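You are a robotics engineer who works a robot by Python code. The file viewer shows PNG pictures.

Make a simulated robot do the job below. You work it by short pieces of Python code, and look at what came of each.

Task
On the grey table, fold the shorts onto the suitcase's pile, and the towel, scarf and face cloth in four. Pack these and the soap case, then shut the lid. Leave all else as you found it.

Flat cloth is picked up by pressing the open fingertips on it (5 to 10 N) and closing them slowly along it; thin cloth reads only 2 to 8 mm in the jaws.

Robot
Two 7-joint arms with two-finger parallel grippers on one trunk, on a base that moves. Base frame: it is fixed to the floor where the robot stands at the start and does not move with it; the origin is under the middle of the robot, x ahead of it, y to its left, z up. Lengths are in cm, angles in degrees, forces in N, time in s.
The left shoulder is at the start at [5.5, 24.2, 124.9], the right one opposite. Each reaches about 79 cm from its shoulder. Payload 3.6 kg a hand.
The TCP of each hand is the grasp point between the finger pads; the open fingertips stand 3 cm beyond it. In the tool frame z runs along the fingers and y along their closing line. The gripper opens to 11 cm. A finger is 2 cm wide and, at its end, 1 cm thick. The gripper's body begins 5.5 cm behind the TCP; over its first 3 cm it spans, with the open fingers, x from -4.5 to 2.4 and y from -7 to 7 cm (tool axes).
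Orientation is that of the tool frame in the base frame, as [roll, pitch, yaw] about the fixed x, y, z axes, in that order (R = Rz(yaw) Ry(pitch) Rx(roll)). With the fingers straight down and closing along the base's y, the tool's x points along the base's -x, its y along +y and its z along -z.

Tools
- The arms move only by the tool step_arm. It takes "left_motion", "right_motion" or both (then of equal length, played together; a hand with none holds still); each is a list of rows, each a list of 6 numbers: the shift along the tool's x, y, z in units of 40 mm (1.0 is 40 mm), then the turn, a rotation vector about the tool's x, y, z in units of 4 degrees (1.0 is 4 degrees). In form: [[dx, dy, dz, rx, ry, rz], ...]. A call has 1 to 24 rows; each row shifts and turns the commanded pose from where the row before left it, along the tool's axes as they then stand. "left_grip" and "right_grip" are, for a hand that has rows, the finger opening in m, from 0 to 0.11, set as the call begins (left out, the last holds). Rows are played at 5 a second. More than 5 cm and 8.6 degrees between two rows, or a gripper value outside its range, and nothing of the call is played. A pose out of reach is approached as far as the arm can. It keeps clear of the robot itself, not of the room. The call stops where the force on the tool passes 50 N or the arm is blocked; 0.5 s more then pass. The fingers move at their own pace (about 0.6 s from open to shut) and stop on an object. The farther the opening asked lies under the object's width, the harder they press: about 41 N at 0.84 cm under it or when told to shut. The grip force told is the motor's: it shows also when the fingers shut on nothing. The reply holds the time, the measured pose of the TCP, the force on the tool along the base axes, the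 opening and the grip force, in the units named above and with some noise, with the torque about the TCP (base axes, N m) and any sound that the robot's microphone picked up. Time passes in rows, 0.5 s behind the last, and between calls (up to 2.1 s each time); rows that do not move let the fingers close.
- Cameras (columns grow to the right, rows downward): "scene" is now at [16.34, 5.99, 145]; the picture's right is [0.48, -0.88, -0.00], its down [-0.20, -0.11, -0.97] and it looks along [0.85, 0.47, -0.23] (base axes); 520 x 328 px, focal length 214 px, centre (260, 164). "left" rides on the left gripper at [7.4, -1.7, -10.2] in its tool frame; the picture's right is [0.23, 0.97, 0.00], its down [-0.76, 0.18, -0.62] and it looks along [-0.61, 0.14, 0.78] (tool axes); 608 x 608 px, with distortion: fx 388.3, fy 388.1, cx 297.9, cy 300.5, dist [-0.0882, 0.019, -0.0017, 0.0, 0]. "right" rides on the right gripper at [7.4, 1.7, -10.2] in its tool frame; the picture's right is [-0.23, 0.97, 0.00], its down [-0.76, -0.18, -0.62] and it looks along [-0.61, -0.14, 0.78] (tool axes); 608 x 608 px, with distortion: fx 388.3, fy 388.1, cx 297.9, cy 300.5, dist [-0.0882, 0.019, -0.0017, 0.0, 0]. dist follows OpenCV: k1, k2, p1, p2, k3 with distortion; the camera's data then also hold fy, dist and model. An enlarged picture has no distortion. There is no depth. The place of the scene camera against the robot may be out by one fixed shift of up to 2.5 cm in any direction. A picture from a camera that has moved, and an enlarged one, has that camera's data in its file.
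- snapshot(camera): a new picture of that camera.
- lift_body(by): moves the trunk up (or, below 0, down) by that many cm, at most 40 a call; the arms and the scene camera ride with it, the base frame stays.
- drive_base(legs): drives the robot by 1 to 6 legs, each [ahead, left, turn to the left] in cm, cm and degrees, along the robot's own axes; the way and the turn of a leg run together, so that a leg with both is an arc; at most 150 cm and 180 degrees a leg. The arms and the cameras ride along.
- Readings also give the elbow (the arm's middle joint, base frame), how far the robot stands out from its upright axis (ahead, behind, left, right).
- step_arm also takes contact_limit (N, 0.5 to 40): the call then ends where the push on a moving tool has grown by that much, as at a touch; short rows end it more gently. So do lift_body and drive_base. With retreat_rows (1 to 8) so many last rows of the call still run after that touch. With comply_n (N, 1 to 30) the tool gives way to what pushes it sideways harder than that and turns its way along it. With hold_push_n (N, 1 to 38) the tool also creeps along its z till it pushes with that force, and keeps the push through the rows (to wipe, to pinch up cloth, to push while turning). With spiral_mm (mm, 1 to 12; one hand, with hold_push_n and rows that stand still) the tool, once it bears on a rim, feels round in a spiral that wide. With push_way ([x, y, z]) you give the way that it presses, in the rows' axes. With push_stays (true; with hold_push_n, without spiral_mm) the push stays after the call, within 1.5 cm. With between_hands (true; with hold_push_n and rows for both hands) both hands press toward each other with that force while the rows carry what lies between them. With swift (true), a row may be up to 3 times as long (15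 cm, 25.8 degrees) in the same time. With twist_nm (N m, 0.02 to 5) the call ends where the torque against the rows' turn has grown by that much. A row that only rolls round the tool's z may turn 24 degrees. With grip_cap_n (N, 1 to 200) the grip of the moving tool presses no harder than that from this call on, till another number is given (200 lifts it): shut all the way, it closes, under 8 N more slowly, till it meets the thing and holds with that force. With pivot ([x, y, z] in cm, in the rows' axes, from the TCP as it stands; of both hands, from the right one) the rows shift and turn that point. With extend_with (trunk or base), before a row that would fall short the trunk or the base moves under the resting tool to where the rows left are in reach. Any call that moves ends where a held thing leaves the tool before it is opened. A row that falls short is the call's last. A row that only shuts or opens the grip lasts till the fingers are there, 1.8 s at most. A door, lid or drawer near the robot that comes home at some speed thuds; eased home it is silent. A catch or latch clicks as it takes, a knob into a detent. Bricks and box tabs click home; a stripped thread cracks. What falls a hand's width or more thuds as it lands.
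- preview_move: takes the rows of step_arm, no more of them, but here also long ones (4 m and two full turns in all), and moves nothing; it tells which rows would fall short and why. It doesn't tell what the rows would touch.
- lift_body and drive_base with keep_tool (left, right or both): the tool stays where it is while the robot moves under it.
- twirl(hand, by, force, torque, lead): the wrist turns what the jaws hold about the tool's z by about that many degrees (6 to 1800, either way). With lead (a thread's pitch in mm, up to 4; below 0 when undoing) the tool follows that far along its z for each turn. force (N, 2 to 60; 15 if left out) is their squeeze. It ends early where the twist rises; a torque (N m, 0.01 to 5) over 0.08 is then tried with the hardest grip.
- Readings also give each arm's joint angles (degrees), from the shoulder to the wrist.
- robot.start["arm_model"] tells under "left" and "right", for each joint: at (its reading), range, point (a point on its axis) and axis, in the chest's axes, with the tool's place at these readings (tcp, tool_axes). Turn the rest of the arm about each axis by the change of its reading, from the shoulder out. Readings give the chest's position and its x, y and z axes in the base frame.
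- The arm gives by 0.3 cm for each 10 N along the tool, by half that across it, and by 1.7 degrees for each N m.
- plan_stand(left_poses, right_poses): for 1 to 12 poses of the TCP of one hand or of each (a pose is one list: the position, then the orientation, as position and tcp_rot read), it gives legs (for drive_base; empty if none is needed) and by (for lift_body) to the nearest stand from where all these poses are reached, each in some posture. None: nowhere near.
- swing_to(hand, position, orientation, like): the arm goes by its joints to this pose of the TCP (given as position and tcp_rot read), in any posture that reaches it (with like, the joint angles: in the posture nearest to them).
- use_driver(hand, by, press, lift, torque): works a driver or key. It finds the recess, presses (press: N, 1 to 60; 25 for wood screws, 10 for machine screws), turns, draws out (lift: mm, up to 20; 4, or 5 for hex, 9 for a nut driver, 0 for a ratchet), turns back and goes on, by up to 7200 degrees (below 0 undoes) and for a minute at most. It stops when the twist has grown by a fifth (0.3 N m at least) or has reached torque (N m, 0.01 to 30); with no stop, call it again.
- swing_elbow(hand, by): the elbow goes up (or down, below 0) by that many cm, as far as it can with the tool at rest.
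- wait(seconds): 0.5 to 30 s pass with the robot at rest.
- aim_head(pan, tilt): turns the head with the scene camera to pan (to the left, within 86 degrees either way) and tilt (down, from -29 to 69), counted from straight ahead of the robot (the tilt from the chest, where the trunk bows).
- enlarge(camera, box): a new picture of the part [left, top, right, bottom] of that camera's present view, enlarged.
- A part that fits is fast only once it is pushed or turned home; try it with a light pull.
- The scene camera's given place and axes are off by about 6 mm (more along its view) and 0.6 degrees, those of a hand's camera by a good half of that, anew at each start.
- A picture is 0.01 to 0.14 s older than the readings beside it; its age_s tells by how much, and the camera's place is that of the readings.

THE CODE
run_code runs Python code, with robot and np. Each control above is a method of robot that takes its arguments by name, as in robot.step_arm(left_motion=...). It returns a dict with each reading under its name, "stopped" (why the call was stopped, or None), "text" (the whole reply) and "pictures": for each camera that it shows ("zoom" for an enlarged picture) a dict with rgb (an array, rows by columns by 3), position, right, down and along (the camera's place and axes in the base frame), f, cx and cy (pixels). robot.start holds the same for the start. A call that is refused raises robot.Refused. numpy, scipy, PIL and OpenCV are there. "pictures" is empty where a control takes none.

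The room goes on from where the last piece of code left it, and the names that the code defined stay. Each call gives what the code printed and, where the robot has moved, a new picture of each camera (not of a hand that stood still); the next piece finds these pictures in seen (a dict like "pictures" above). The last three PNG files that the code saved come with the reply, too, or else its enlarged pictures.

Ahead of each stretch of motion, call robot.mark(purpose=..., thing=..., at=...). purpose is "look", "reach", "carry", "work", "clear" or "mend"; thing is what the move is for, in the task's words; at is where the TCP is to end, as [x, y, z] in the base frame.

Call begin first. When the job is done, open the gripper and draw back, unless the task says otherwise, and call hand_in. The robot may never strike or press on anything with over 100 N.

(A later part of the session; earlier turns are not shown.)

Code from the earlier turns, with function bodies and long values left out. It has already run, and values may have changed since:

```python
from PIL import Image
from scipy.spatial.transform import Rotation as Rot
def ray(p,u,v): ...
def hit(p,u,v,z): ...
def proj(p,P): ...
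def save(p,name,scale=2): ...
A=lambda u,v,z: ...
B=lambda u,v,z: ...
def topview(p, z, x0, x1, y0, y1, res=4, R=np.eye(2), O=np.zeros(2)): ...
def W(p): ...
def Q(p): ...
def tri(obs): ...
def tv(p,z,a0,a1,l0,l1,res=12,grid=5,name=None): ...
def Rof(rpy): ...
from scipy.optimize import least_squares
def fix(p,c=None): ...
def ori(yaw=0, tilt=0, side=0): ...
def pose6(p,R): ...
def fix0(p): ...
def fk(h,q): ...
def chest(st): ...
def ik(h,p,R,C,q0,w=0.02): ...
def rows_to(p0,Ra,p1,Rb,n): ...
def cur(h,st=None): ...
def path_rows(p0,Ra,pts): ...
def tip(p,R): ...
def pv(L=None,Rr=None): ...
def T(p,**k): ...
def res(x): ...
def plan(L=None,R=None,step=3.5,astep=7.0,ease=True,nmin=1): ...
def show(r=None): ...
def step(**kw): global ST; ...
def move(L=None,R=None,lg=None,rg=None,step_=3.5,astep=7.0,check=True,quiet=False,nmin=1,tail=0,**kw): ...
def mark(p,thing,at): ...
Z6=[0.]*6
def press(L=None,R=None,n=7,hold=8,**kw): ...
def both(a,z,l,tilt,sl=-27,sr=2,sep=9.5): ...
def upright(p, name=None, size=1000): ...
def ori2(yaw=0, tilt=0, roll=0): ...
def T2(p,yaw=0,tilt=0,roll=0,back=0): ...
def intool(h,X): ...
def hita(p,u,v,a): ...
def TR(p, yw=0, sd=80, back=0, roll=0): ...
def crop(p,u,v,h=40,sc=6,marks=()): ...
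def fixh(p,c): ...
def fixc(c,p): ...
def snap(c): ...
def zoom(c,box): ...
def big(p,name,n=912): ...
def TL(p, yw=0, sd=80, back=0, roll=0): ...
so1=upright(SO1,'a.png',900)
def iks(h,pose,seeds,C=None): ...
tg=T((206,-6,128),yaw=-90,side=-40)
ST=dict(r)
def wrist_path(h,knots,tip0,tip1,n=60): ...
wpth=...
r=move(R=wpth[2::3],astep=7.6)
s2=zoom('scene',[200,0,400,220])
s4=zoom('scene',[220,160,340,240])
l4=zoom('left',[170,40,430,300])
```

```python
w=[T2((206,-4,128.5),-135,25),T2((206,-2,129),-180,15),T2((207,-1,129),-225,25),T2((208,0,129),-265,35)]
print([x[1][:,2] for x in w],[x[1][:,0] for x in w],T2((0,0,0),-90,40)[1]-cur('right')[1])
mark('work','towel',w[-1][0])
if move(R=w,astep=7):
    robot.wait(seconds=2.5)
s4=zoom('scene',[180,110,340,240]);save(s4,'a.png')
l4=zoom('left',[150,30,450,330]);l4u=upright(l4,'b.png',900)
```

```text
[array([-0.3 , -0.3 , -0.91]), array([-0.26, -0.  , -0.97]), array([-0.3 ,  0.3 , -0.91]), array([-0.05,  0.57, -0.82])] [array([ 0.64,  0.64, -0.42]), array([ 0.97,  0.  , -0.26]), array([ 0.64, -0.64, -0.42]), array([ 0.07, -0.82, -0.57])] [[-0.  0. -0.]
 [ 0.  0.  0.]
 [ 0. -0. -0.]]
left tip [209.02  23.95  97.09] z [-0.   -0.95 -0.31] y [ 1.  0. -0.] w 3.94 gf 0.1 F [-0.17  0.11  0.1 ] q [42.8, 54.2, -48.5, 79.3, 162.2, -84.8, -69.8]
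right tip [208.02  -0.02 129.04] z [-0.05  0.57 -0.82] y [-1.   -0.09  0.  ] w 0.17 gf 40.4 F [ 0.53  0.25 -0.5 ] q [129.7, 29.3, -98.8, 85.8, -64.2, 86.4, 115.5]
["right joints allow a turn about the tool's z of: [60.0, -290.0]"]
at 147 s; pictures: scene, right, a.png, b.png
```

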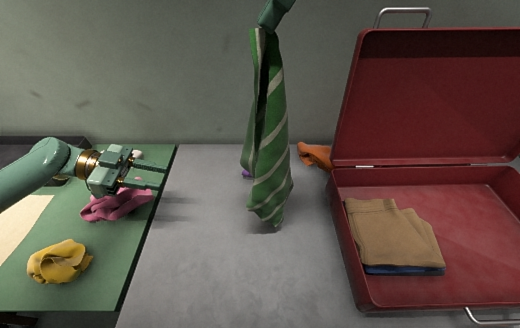

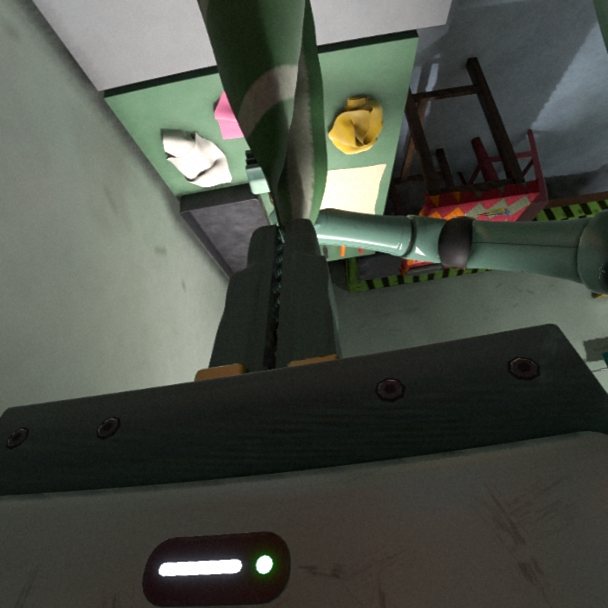

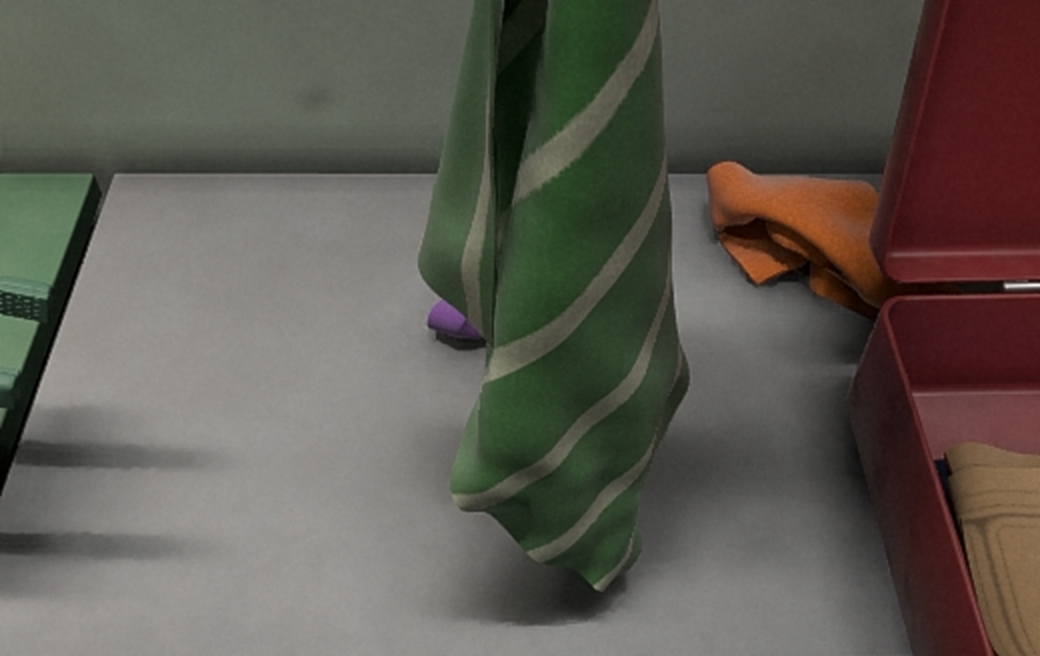

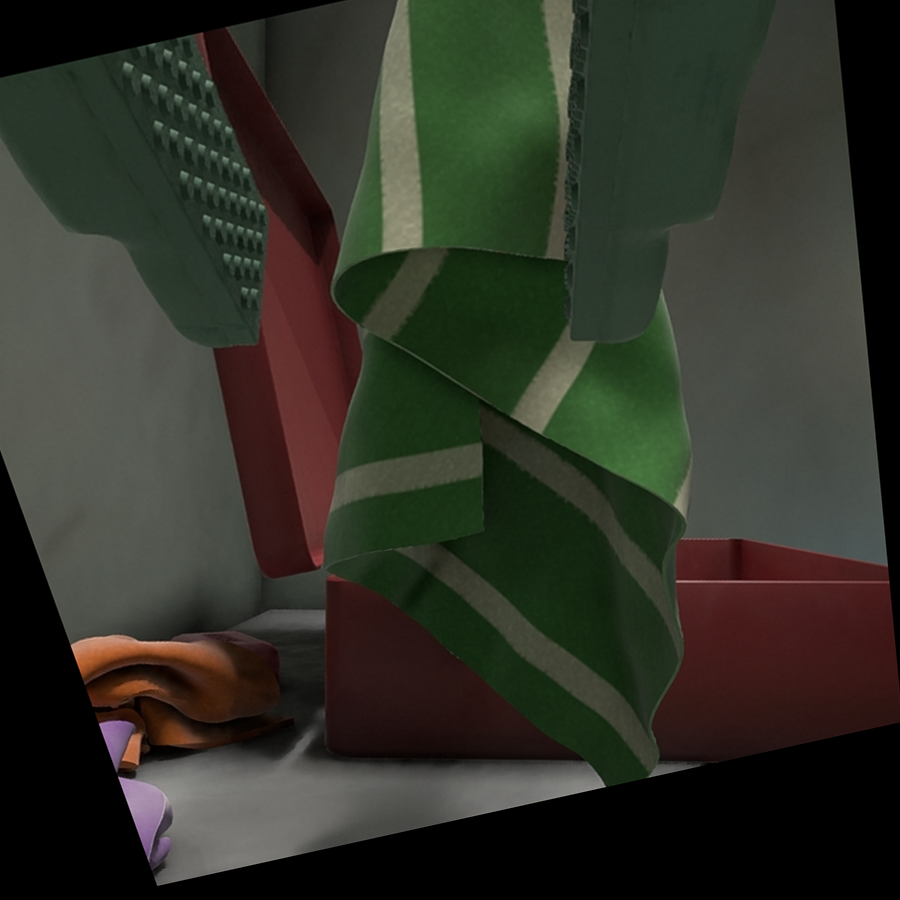

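```python
def hitl(p,u,v,l):
    d=Q(ray(p,u,v));o=Q(p['position']);return o+d*(l-o[1])/d[1]
print([hitl(l4u,483,533,l) for l in(-2,0,2)],[hitl(l4u,685,510,l) for l in(0,3)])
B0=hitl(l4u,483,533,0)
w=T2(B0+np.array([0,0,0.8]),-50,82,back=9);print(w[0])
mark('reach','towel',w[0])
move(L=[w],lg=4.5)
l5=zoom('left',[150,30,450,330]);l5u=upright(l5,'b.png',900)
```

```text
[array([209.62,  -2.  ,  92.45]), array([209.5 ,   0.  ,  92.53]), array([209.39,   2.  ,  92.62])] [array([202.57,   0.  ,  93.34]), array([202.94,   3.  ,  93.41])]
[201.87   9.1   95.  ]
left tip [203.81   6.89  94.53] z [ 0.64 -0.76 -0.14] y [0.77 0.64 0.  ] w 4.45 gf 0.0 F [0.03 0.22 0.2 ] q [31.2, 50.8, -73.9, 119.8, 114.4, 21.4, -83.9]
right tip [207.98   0.   128.98] z [-0.05  0.57 -0.82] y [-1.   -0.09  0.  ] w 0.17 gf 40.7 F [ 0.47  0.53 -0.6 ] q [129.6, 29.3, -98.8, 85.9, -64.3, 86.3, 115.5]
["left joints allow a turn about the tool's z of: [100.0, -300.0]"]
at 150 s; pictures: scene, left, b.png
```

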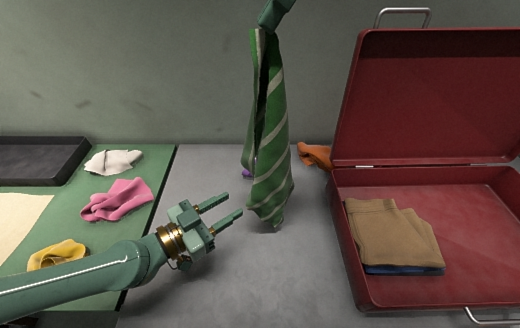

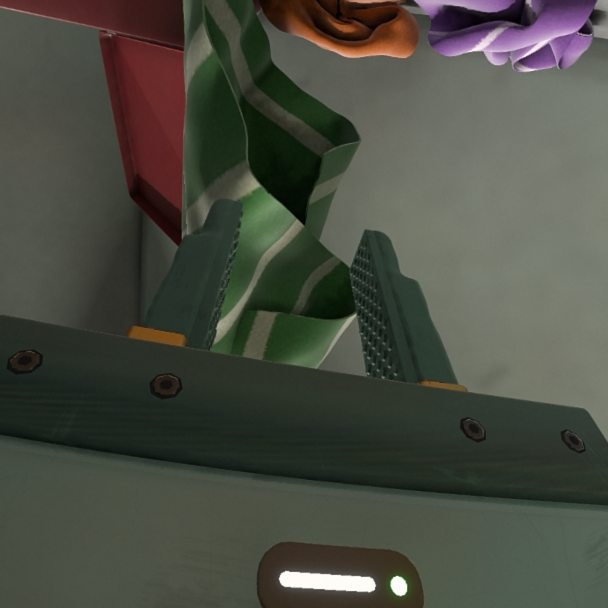

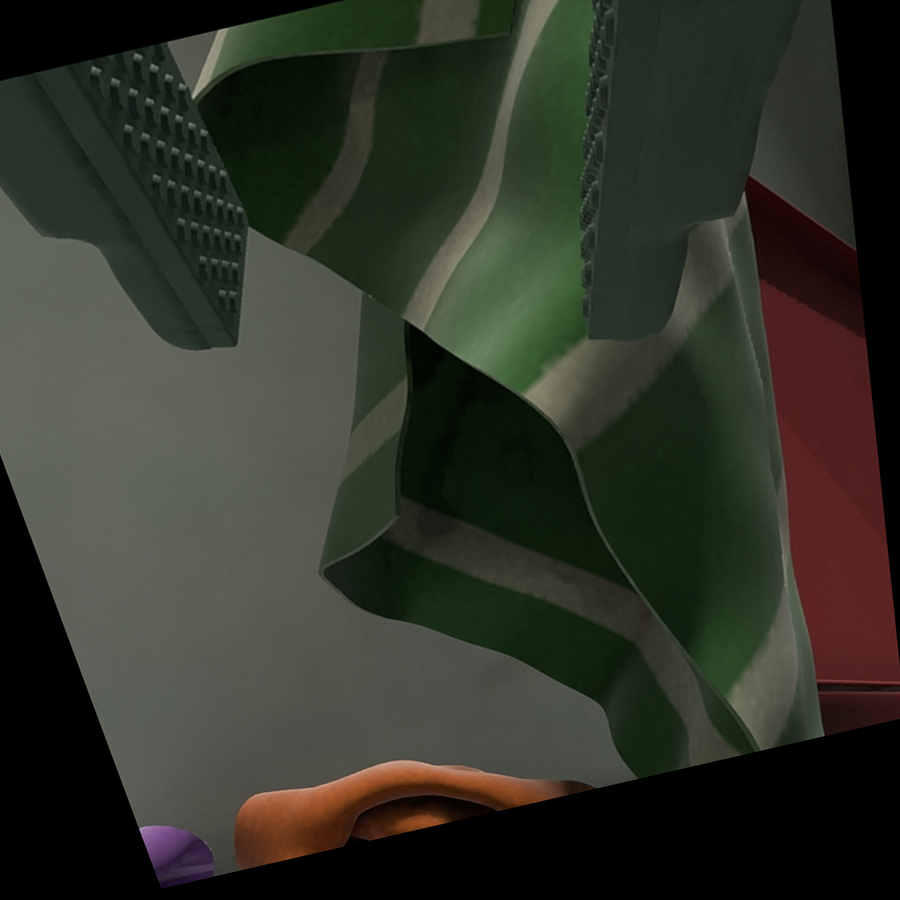

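```python
for nm,o_ in dict(B=[(l4u,483,533),(l5u,399,516)],fold=[(l4u,325,569),(l5u,321,573)],st=[(l4u,483,443),(l5u,407,378)],sb=[(l4u,483,476),(l5u,403,424)],
  wrap1=[(l4u,545,432),(l5u,425,331)],wrap0=[(l4u,512,415),(l5u,404,316)],bulge=[(l4u,675,505),(l5u,527,396)],bulge2=[(l4u,686,520),(l5u,578,457)]).items():
    X,e=tri(o_);print(nm,Q(X),e,intool('left',Q(X)))
```

```text
B [209.44   1.83  92.48] [0.14, 0.14] [ 1.    1.04 10.71]
fold [215.13  -0.67  91.5 ] [0.3, 0.3] [ 1.22  3.79 16.37]
st [209.49   1.58  95.4 ] [0.21, 0.21] [-1.93  0.93 10.53]
sb [209.45   1.72  94.36] [0.15, 0.15] [-0.87  0.99 10.54]
wrap1 [207.44   3.01  95.65] [0.26, 0.26] [-1.84  0.29  8.1 ]
wrap0 [208.5    2.57  96.26] [0.23, 0.23] [-2.58  0.82  9.03]
bulge [203.54   4.74  93.37] [0.24, 0.24] [ 0.94 -1.59  4.62]
bulge2 [203.17   4.02  92.72] [0.42, 0.42] [ 1.54 -2.34  5.01]
at 150 s; pictures: none, as the robot has not moved
```

```python
B0=np.array([209.45,1.8,92.5]);Rg=ori2(-70,85)
tp=B0+2.0*Rg[:,2]+1.1*Rg[:,1]+np.array([0,0,0.6]);print(tp)
mark('reach','towel',tip(tp,Rg))
move(L=[T2(tp,-68,85,back=7.5),T2(tp,-70,85,back=3),T2(tp,-70,85)],lg=4.0,step_=1.8)
l5=zoom('left',[190,110,410,330]);l5u=upright(l5,'b.png',900)
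```

```text
[211.17   0.3   92.93]
left tip [211.14   0.3   92.93] z [ 0.34 -0.94 -0.09] y [ 0.94  0.34 -0.  ] w 3.94 gf 0.0 F [0.11 0.17 0.  ] q [24.5, 22.1, -39.5, 88.4, 120.7, -40.9, -72.3]
right tip [207.97   0.   129.  ] z [-0.05  0.57 -0.82] y [-1.   -0.09  0.  ] w 0.17 gf 41.1 F [ 0.39  0.58 -0.5 ] q [129.7, 29.3, -98.8, 85.8, -64.3, 86.4, 115.4]
["left joints allow a turn about the tool's z of: [110.0, -280.0]"]
at 152 s; pictures: scene, left, b.png
```

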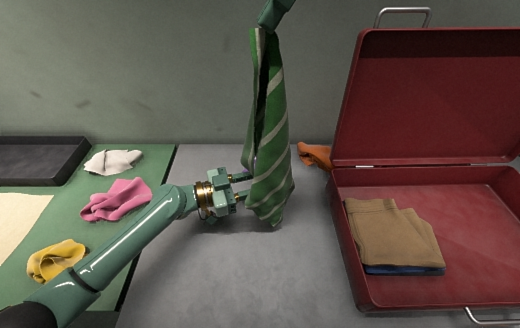

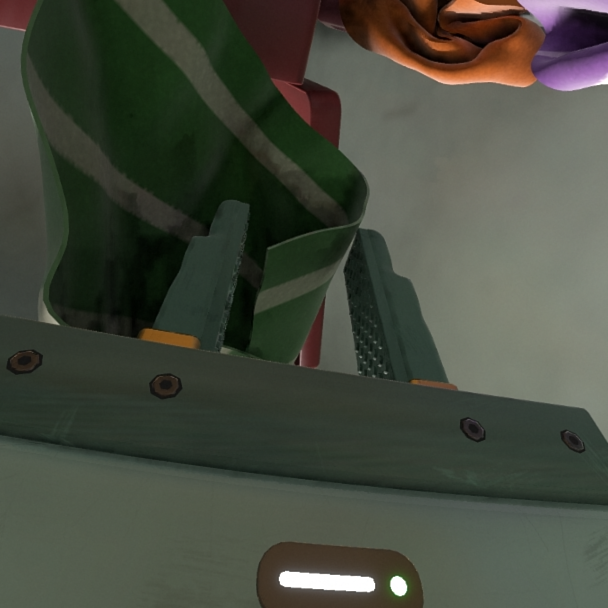

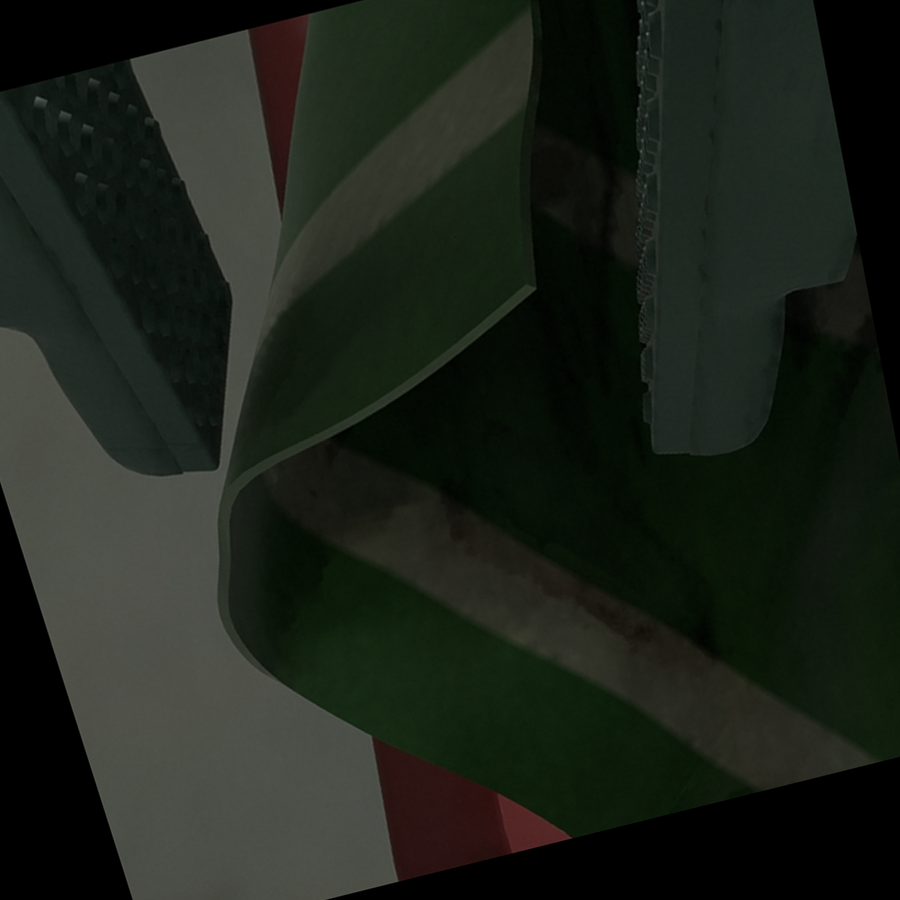

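```python
mark('work','towel',cur('left')[0])
step(left_motion=[Z6]*2,left_grip=0,grip_cap_n=40);show()
L=[T2((211,1.5,93.5),-72,84),T2((210.5,4,95),-78,80),T2((210,8,97),-84,72),T2((209,14,101),-90,60)]
Rr=[T2((207.5,-1,128),-225,22),T2((207,-2,127.5),-180,10),T2((207,-4,126),-135,5),T2((208,-7,123),-90,0)]
mark('work','towel',L[-1][0])
if ST['left_gripper_width']>0.1: move(L=L,R=Rr,astep=7.5)
```

```text
left tip [211.11   0.3   92.94] z [ 0.34 -0.94 -0.09] y [ 0.94  0.34 -0.  ] w 0.2 gf 40.9 F [-0.11  0.19  0.2 ] q [24.5, 22.2, -39.5, 88.5, 120.6, -40.9, -72.1]
right tip [207.98  -0.02 128.99] z [-0.05  0.57 -0.82] y [-1.   -0.09  0.  ] w 0.17 gf 41.2 F [ 0.19  0.47 -0.5 ] q [129.7, 29.3, -98.8, 85.9, -64.3, 86.4, 115.4]
["left joints allow a turn about the tool's z of: [110.0, -280.0]"]
left tip [209.02  14.   100.97] z [ 0.   -0.86 -0.5 ] y [1. 0. 0.] w 0.2 gf 40.5 F [-0.11 -0.17  0.  ] q [49.2, 48.6, -48.5, 98.3, 133.4, -73.8, -42.4]
right tip [208.05  -6.99 123.  ] z [-0.  0. -1.] y [ 1. -0. -0.] w 0.17 gf 40.8 F [-0.08  0.42  0.  ] q [133.8, 21.4, -106.7, 86.8, -91.0, 111.5, -65.7]
["left joints allow a turn about the tool's z of: [180.0, -240.0]", "right joints allow a turn about the tool's z of: [240.0, -100.0]"]
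at 160 s; pictures: scene, right, left
```

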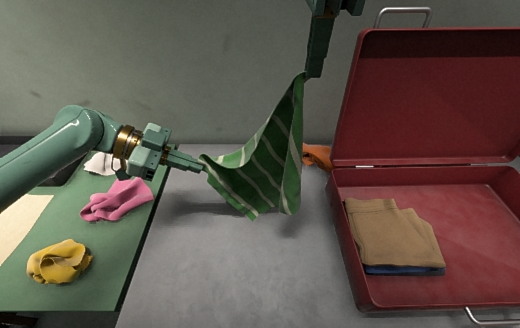

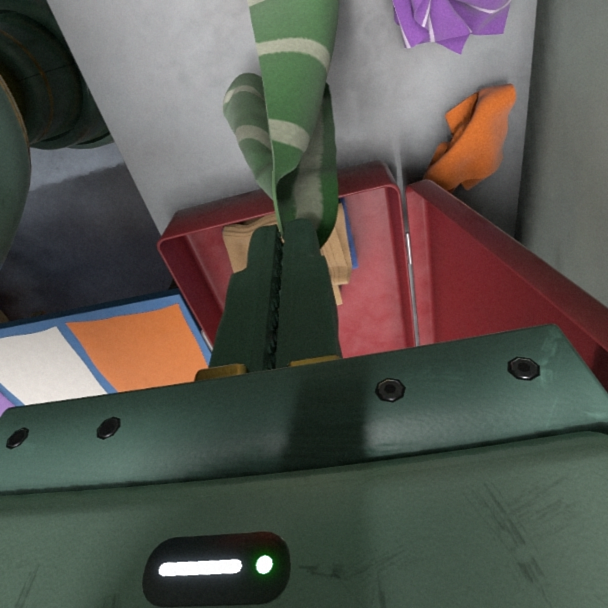

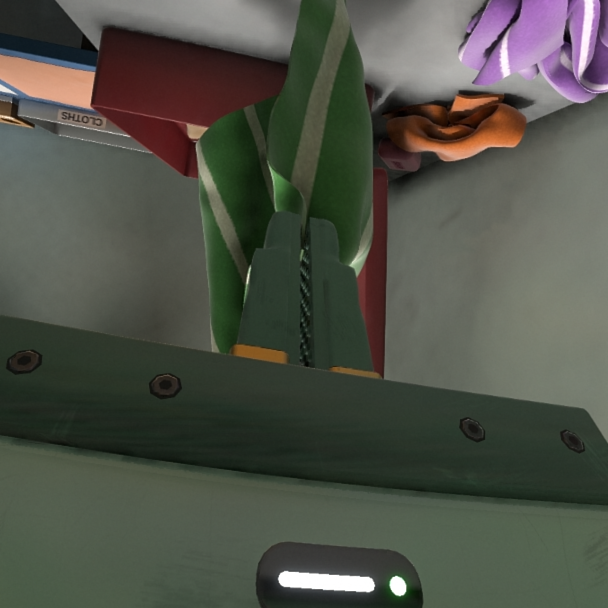

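```python
SO2=zoom('left',[345,90,465,210]);so2=upright(SO2,'a.png',900)
mark('work','towel',(208,24,113))
move(L=[T((208,23.5,111),yaw=-90,side=-15)],R=[T((208,-11,111),yaw=-90,side=12)],step_=2.5)
robot.wait(seconds=1)
s4=zoom('scene',[110,70,370,235]);save(s4,'b.png')
```

```text
left tip [207.92  23.48 110.96] z [ 0.   -0.27 -0.96] y [1. 0. 0.] w 0.2 gf 41.1 F [ 0.03 -0.14  0.1 ] q [89.8, 52.5, -68.7, 105.7, 138.9, -115.9, 3.2]
right tip [208.02 -11.08 111.07] z [ 0.    0.2  -0.98] y [1. 0. 0.] w 0.17 gf 41.3 F [ 0.25  0.19 -0.4 ] q [118.1, 39.2, -105.0, 104.1, -94.3, 89.9, -55.6]
["left joints allow a turn about the tool's z of: [210.0, -210.0]", "right joints allow a turn about the tool's z of: [230.0, -110.0]"]
at 166 s; pictures: scene, right, left, a.png, b.png
```

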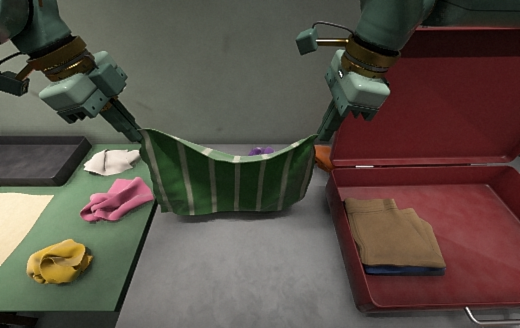

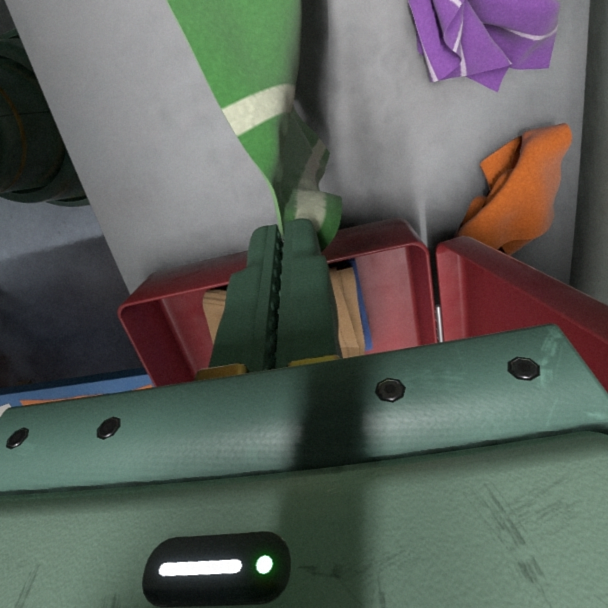

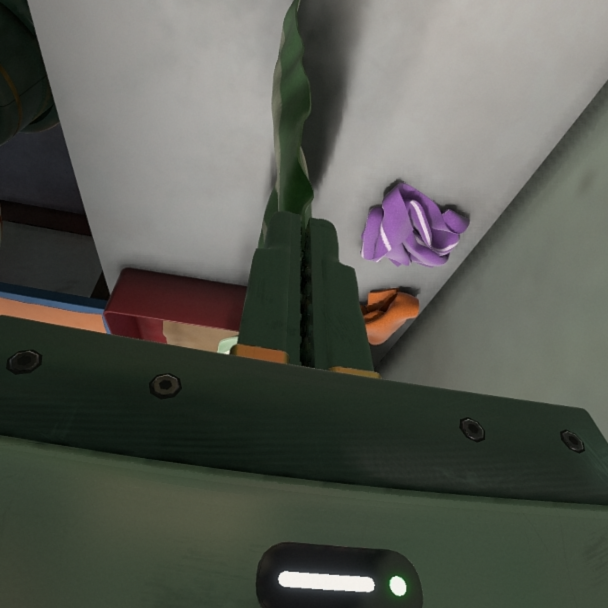

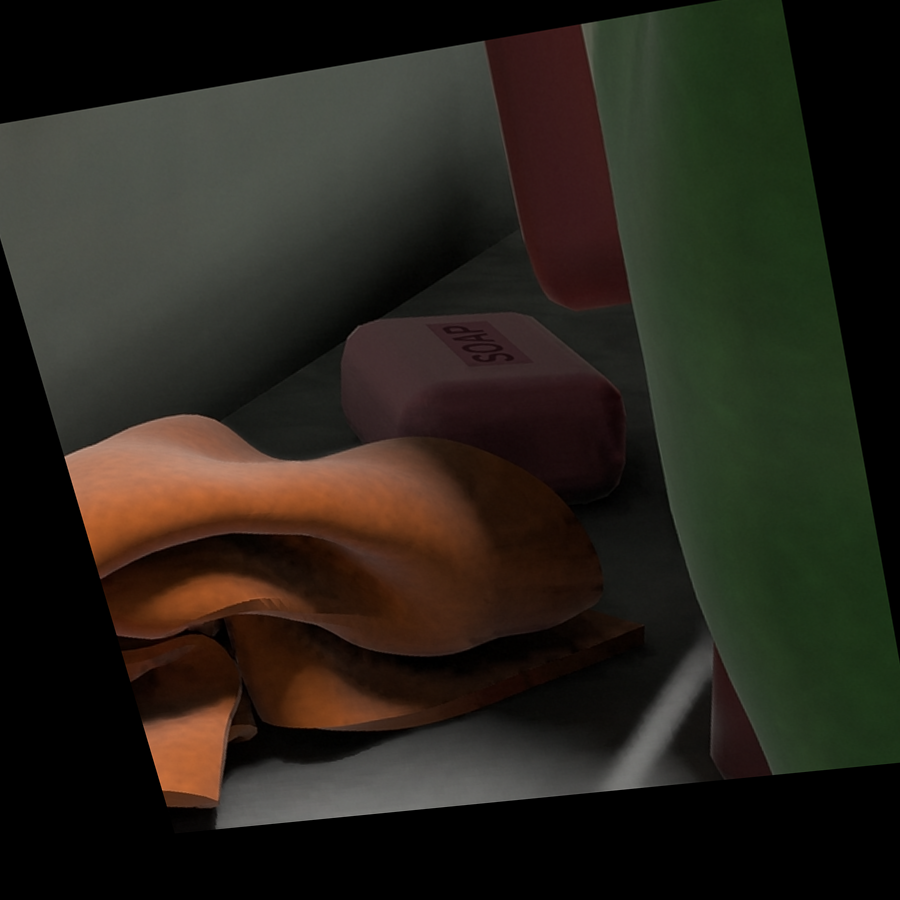

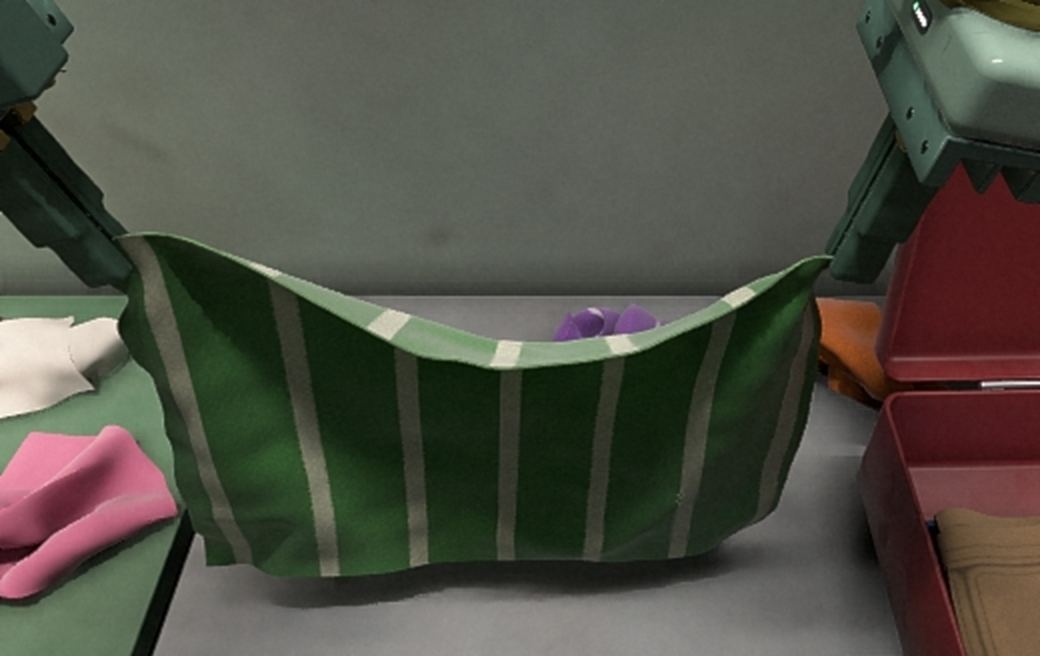

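```python
for nm,(u,v) in dict(A=(207,565),s1=(243,566),s2=(328,576),s3=(418,566),s4=(506,561),s5=(592,561),s6=(678,557),Cc=(775,510),topL=(125,237),topR=(828,258),mid=(503,368),m1=(403,350),m2=(612,358),s0=(137,245)).items():
    print(nm,hita(s4,u/2,v/2,208))
for nm,o_ in dict(labelS1=[(so1,471,282),(so2,484,369)],labelS2=[(so1,517,277),(so2,535,363)],labelP1=[(so1,416,234),(so2,427,324)],labelP2=[(so1,459,231),(so2,476,321)],ocorner=[(so1,623,524),(so2,643,624)]).items():
    X,e=tri(o_);print(nm,Q(X),e)
```

```text
A [208.    28.83  82.33]
s1 [208.    26.28  82.17]
s2 [208.    20.53  80.6 ]
s3 [208.    13.66  82.09]
s4 [208.     7.25  82.8 ]
s5 [208.     1.09  82.76]
s6 [208.    -5.02  83.31]
Cc [208.   -10.96  89.59]
topL [208.    21.68 112.86]
topR [208.   -10.06 111.46]
mid [208.     5.56 103.84]
m1 [208.    10.59 105.28]
m2 [208.    -0.18 104.6 ]
s0 [208.    21.34 112.39]
labelS1 [231.52 -43.61  81.39] [0.06, 0.06]
labelS2 [229.99 -43.62  81.7 ] [0.07, 0.07]
labelP1 [234.79 -47.93  81.49] [0.05, 0.05]
labelP2 [233.49 -48.7   81.5 ] [0.07, 0.07]
ocorner [223.82 -33.09  78.09] [0.06, 0.06]
at 166 s; pictures: none, as the robot has not moved
```

```python
def two(a,z,tilt=0,lL=24.5,lR=-12.8,sl=-15,sr=12):
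    return T((a,lL,z),yaw=-90,side=sl,tilt=tilt),T((a,lR,z),yaw=-90,side=sr,tilt=tilt)
def mv2(wp,**k): return move(L=[w[0] for w in wp],R=[w[1] for w in wp],**k)
def pv2(wp): return pv([w[0] for w in wp],[w[1] for w in wp])
wpa=[two(213,110,8)]
wpb=[two(211,106,12),two(204,100.5,12),two(197.5,95.5,0)]
wpc=[two(200,93,-8),two(206,89,-18),two(211,83,-22)]
print(pv2(wpa+wpb+wpc))
mark('work','towel',(213,24.5,113))
mv2(wpa,step_=1.5)
s4=zoom('scene',[110,70,370,235]);save(s4,'b.png')
```

```text
every row is in reach
left tip [213.01  24.51 109.99] z [ 0.14 -0.26 -0.96] y [0.99 0.03 0.13] w 0.2 gf 41.2 F [-0.08 -0.31  0.1 ] q [85.9, 50.2, -65.3, 100.2, 127.1, -111.7, -4.1]
right tip [213.04 -12.78 109.96] z [ 0.14  0.21 -0.97] y [ 0.99 -0.03  0.13] w 0.17 gf 41.0 F [ 0.25  0.56 -0.2 ] q [116.8, 40.0, -107.1, 100.1, -98.3, 82.6, -56.1]
["left joints allow a turn about the tool's z of: [200.0, -190.0]", "right joints allow a turn about the tool's z of: [230.0, -110.0]"]
at 168 s; pictures: scene, right, left, b.png
```

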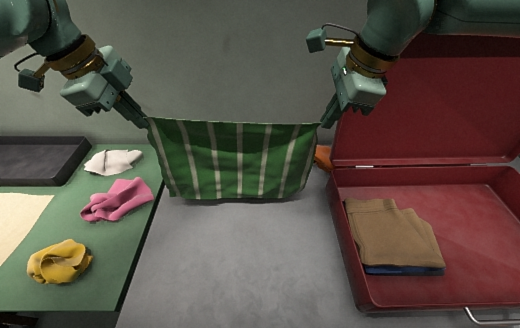

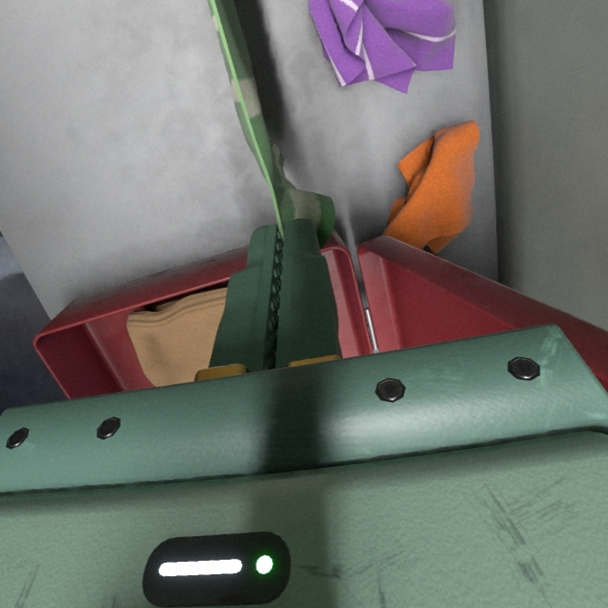

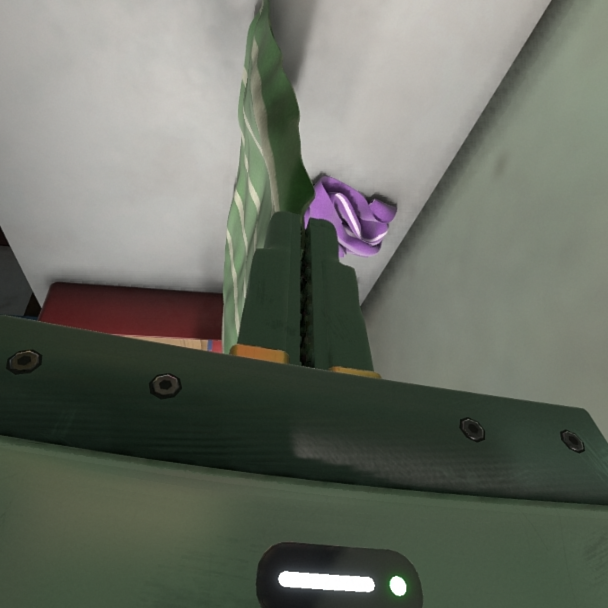

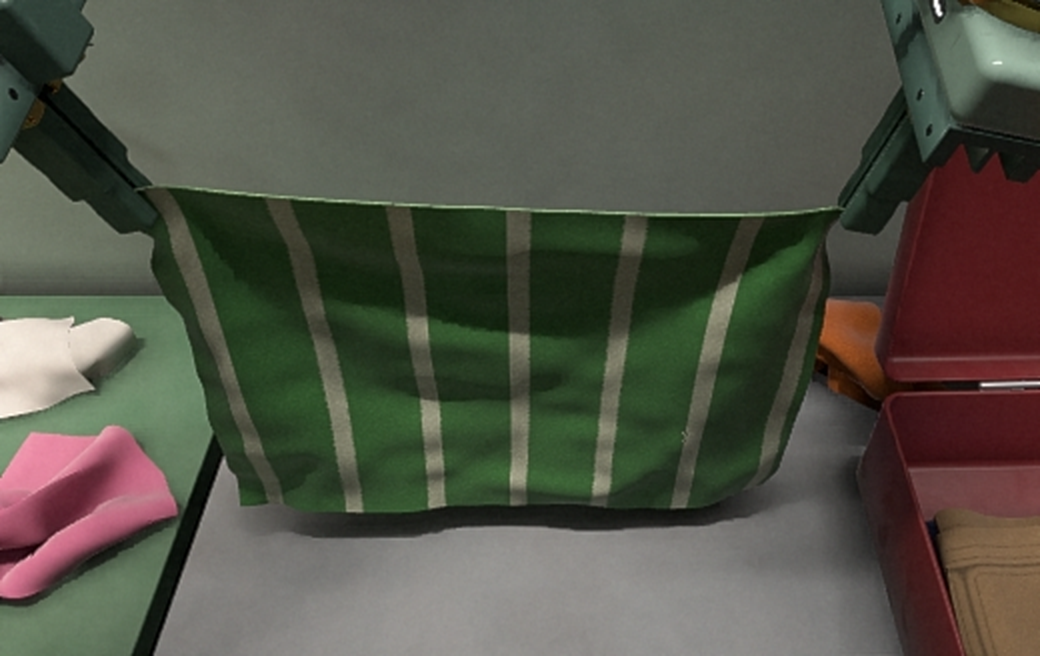

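```python
mark('work','towel',(197.5,24.5,98))
mv2([two(210.5,107,12),two(204,101.5,12),two(197,96,0)],step_=1.8)
a=tv(snap('left'),80.1,190,225,-20,32,16,grid=2);b=tv(snap('right'),80.1,190,225,-20,32,16,grid=2)
Image.fromarray(np.vstack([a,b])).save('t.png')
```

```text
left tip [197.03  24.48  95.95] z [ 0.   -0.26 -0.97] y [1. 0. 0.] w 0.2 gf 40.8 F [-0.08 -0.31  0.2 ] q [62.3, 66.9, -68.7, 130.4, 109.3, -92.8, -2.1]
right tip [196.98 -12.78  95.99] z [ 0.    0.21 -0.98] y [1.   0.   0.01] w 0.17 gf 41.5 F [ 0.52  0.61 -0.2 ] q [103.0, 49.7, -114.5, 130.7, -116.7, 71.1, -29.1]
["left joints allow a turn about the tool's z of: [170.0, -170.0]", "right joints allow a turn about the tool's z of: [240.0, -150.0]"]
at 172 s; pictures: scene, right, left, t.png
```

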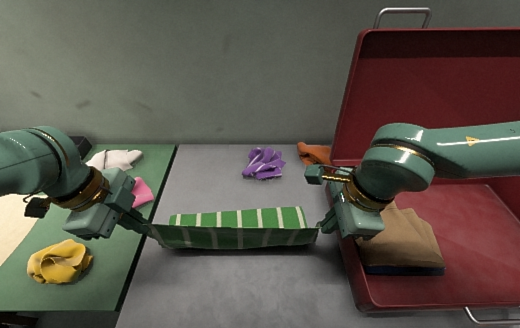

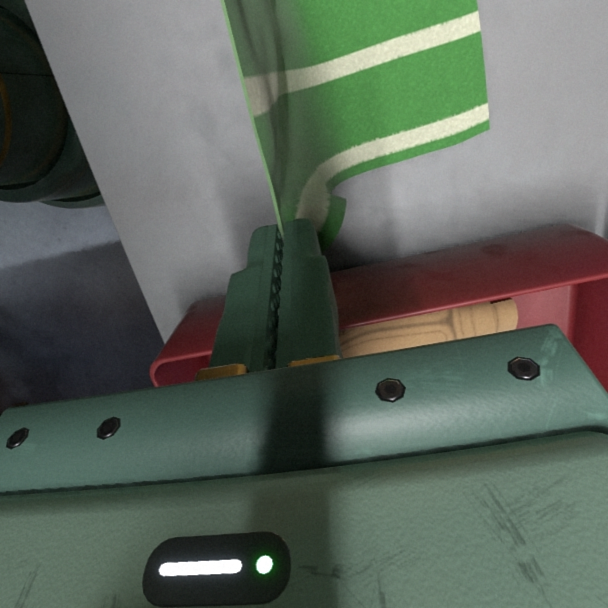

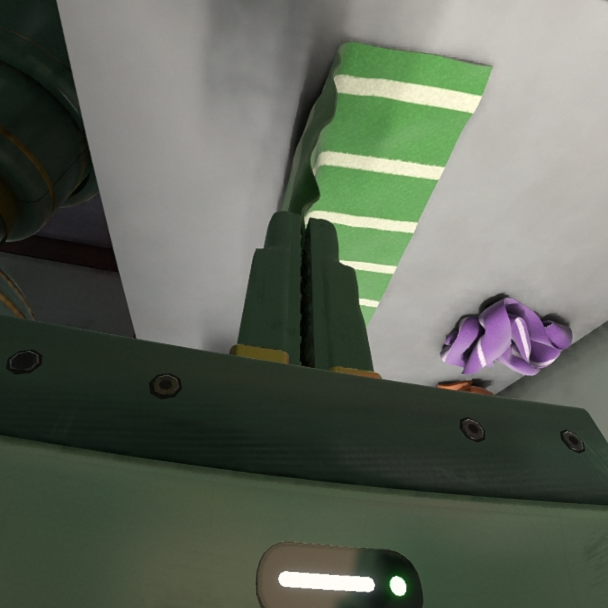

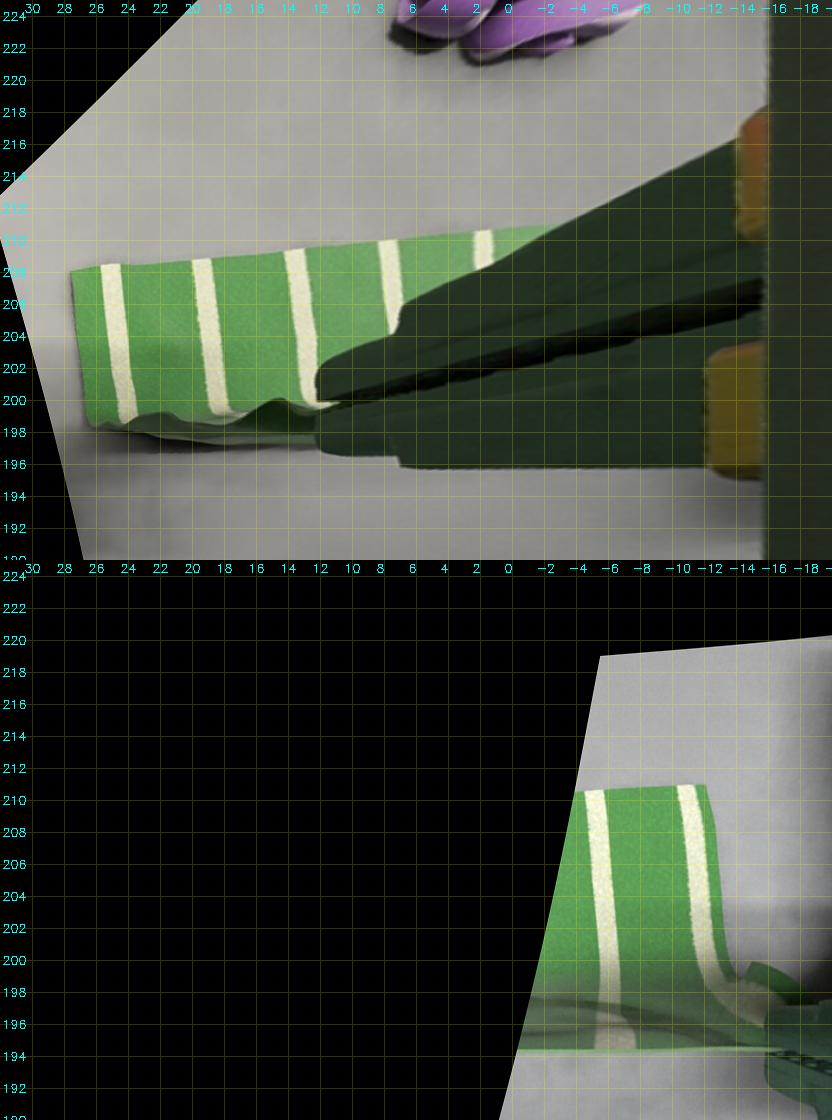

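```python
def two2(aL,aR,z,tilt,lL,lR,sl=-12,sr=10):
    return T((aL,lL,z),yaw=-90,side=sl,tilt=tilt),T((aR,lR,z),yaw=-90,side=sr,tilt=tilt)
wp=[two2(197.5,199,93,-8,25,-12.3),two2(201.5,204.5,89.5,-20,25.6,-11.8),two2(205,208.8,85.5,-28,25.9,-11.4),two2(206.3,210.2,82.6,-30,25.9,-11.3)]
mark('work','towel',(207.5,26,85))
mv2(wp,step_=1.5)
a=tv(snap('left'),80.6,190,225,-20,32,16,grid=2);b=tv(snap('right'),80.6,190,225,-20,32,16,grid=2)
s4=zoom('scene',[130,170,350,280]);save(s4,'b.png')
```

```text
left tip [206.32  25.99  82.66] z [-0.5  -0.18 -0.85] y [ 0.87 -0.1  -0.49] w 0.2 gf 40.5 F [-0.19 -0.11  0.2 ] q [64.3, 32.0, -77.5, 60.1, 131.6, -116.8, -28.0]
right tip [210.19 -11.37  82.53] z [-0.5   0.14 -0.86] y [ 0.87  0.08 -0.49] w 0.17 gf 40.8 F [ 0.14  0.75 -0.2 ] q [80.4, 8.3, -118.6, 37.0, -83.6, 100.6, -102.3]
["left joints allow a turn about the tool's z of: [170.0, -220.0]", "right joints allow a turn about the tool's z of: [280.0, -70.0]"]
at 176 s; pictures: scene, right, left, b.png
```

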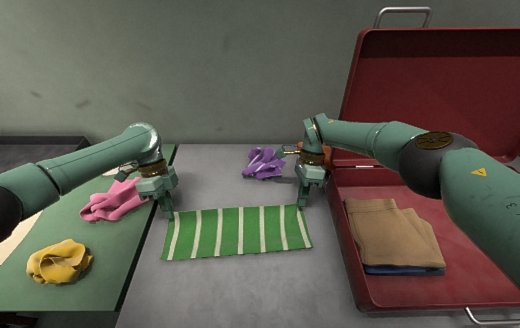

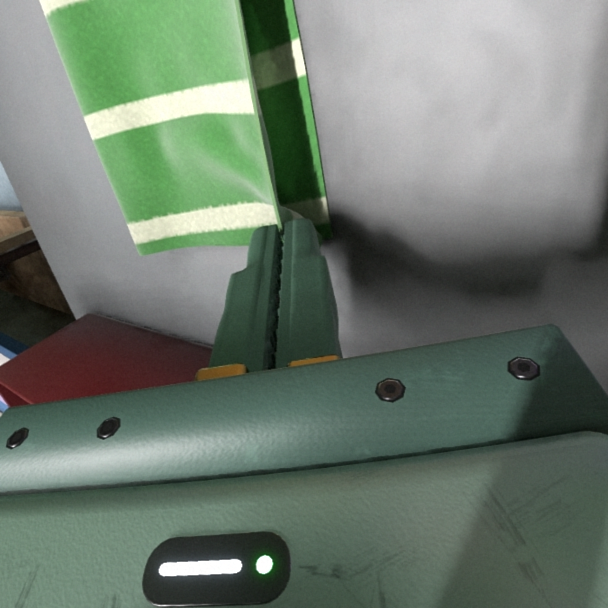

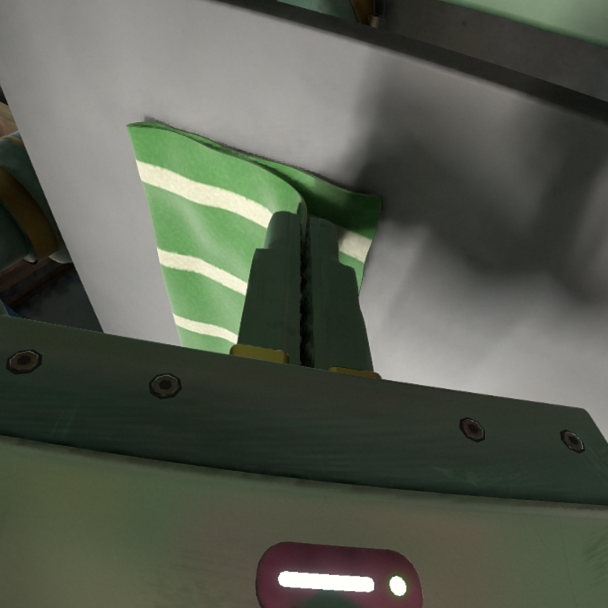

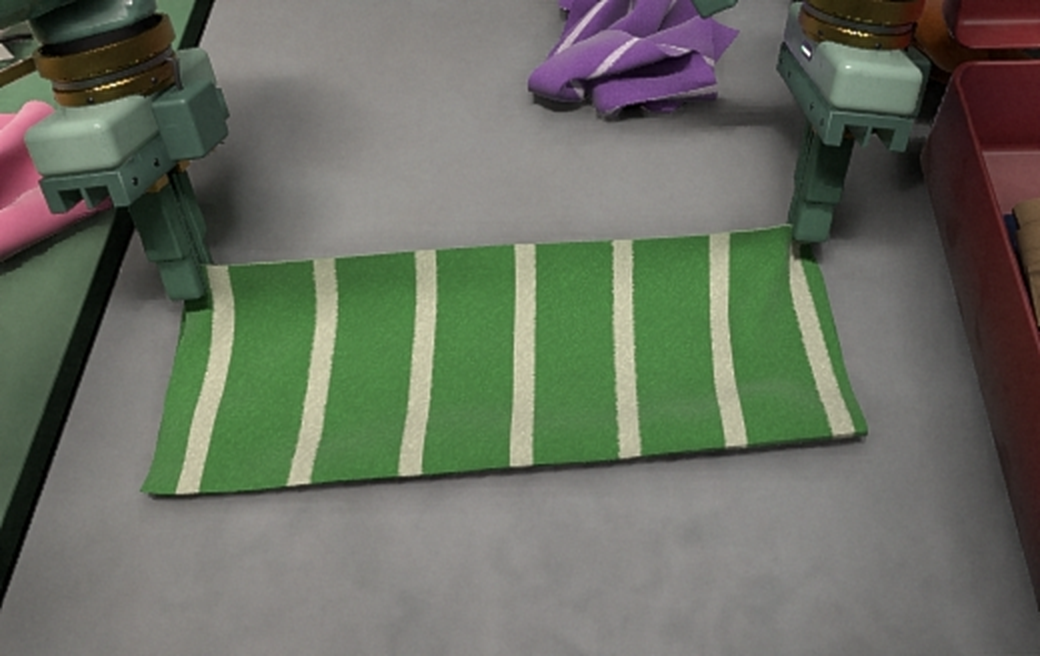

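```python
mark('clear','towel',(209,28,98))
step(left_motion=[Z6]*2,right_motion=[Z6]*2,left_grip=0.03,right_grip=0.03)
mark('reach','towel',(203,7.5,89))
L=[T((209.5,26.5,85),yaw=-90,side=-14,tilt=-28),T((210,28,92),yaw=-90,side=-35,tilt=-15),T((209,31,99),yaw=-90,side=-60)]
Rr=[T((212.5,-11.5,85),yaw=-90,side=10,tilt=-27),T((209,-4,91),yaw=-45,tilt=-10,side=5),T2((203,7.5,86),4,5)]
move(L=L,R=Rr,rg=3)
s4=zoom('scene',[130,170,350,280]);a=tv(s4,80.4,190,216,-18,32,20,grid=2);b=tv(snap('right'),80.4,190,216,-18,32,20,grid=2)
Image.fromarray(np.vstack([a,b])).save('t.png')
```

```text
left tip [209.08  31.02  99.03] z [-0.01 -0.87 -0.5 ] y [ 1. -0. -0.] w 2.99 gf 0.0 F [-0.14 -0.03  0.2 ] q [46.7, 60.6, -45.2, 79.2, 157.4, -94.9, -59.8]
right tip [202.94   7.57  85.95] z [ 0.09  0.01 -1.  ] y [-0.07  1.   -0.  ] w 2.96 gf 0.1 F [ 0.28  0.42 -0.2 ] q [95.1, -4.2, -121.7, 87.2, -113.6, 68.4, -108.4]
["left joints allow a turn about the tool's z of: [160.0, -240.0]", "right joints allow a turn about the tool's z of: [310.0, -60.0]"]
at 181 s; pictures: scene, right, left, t.png
```

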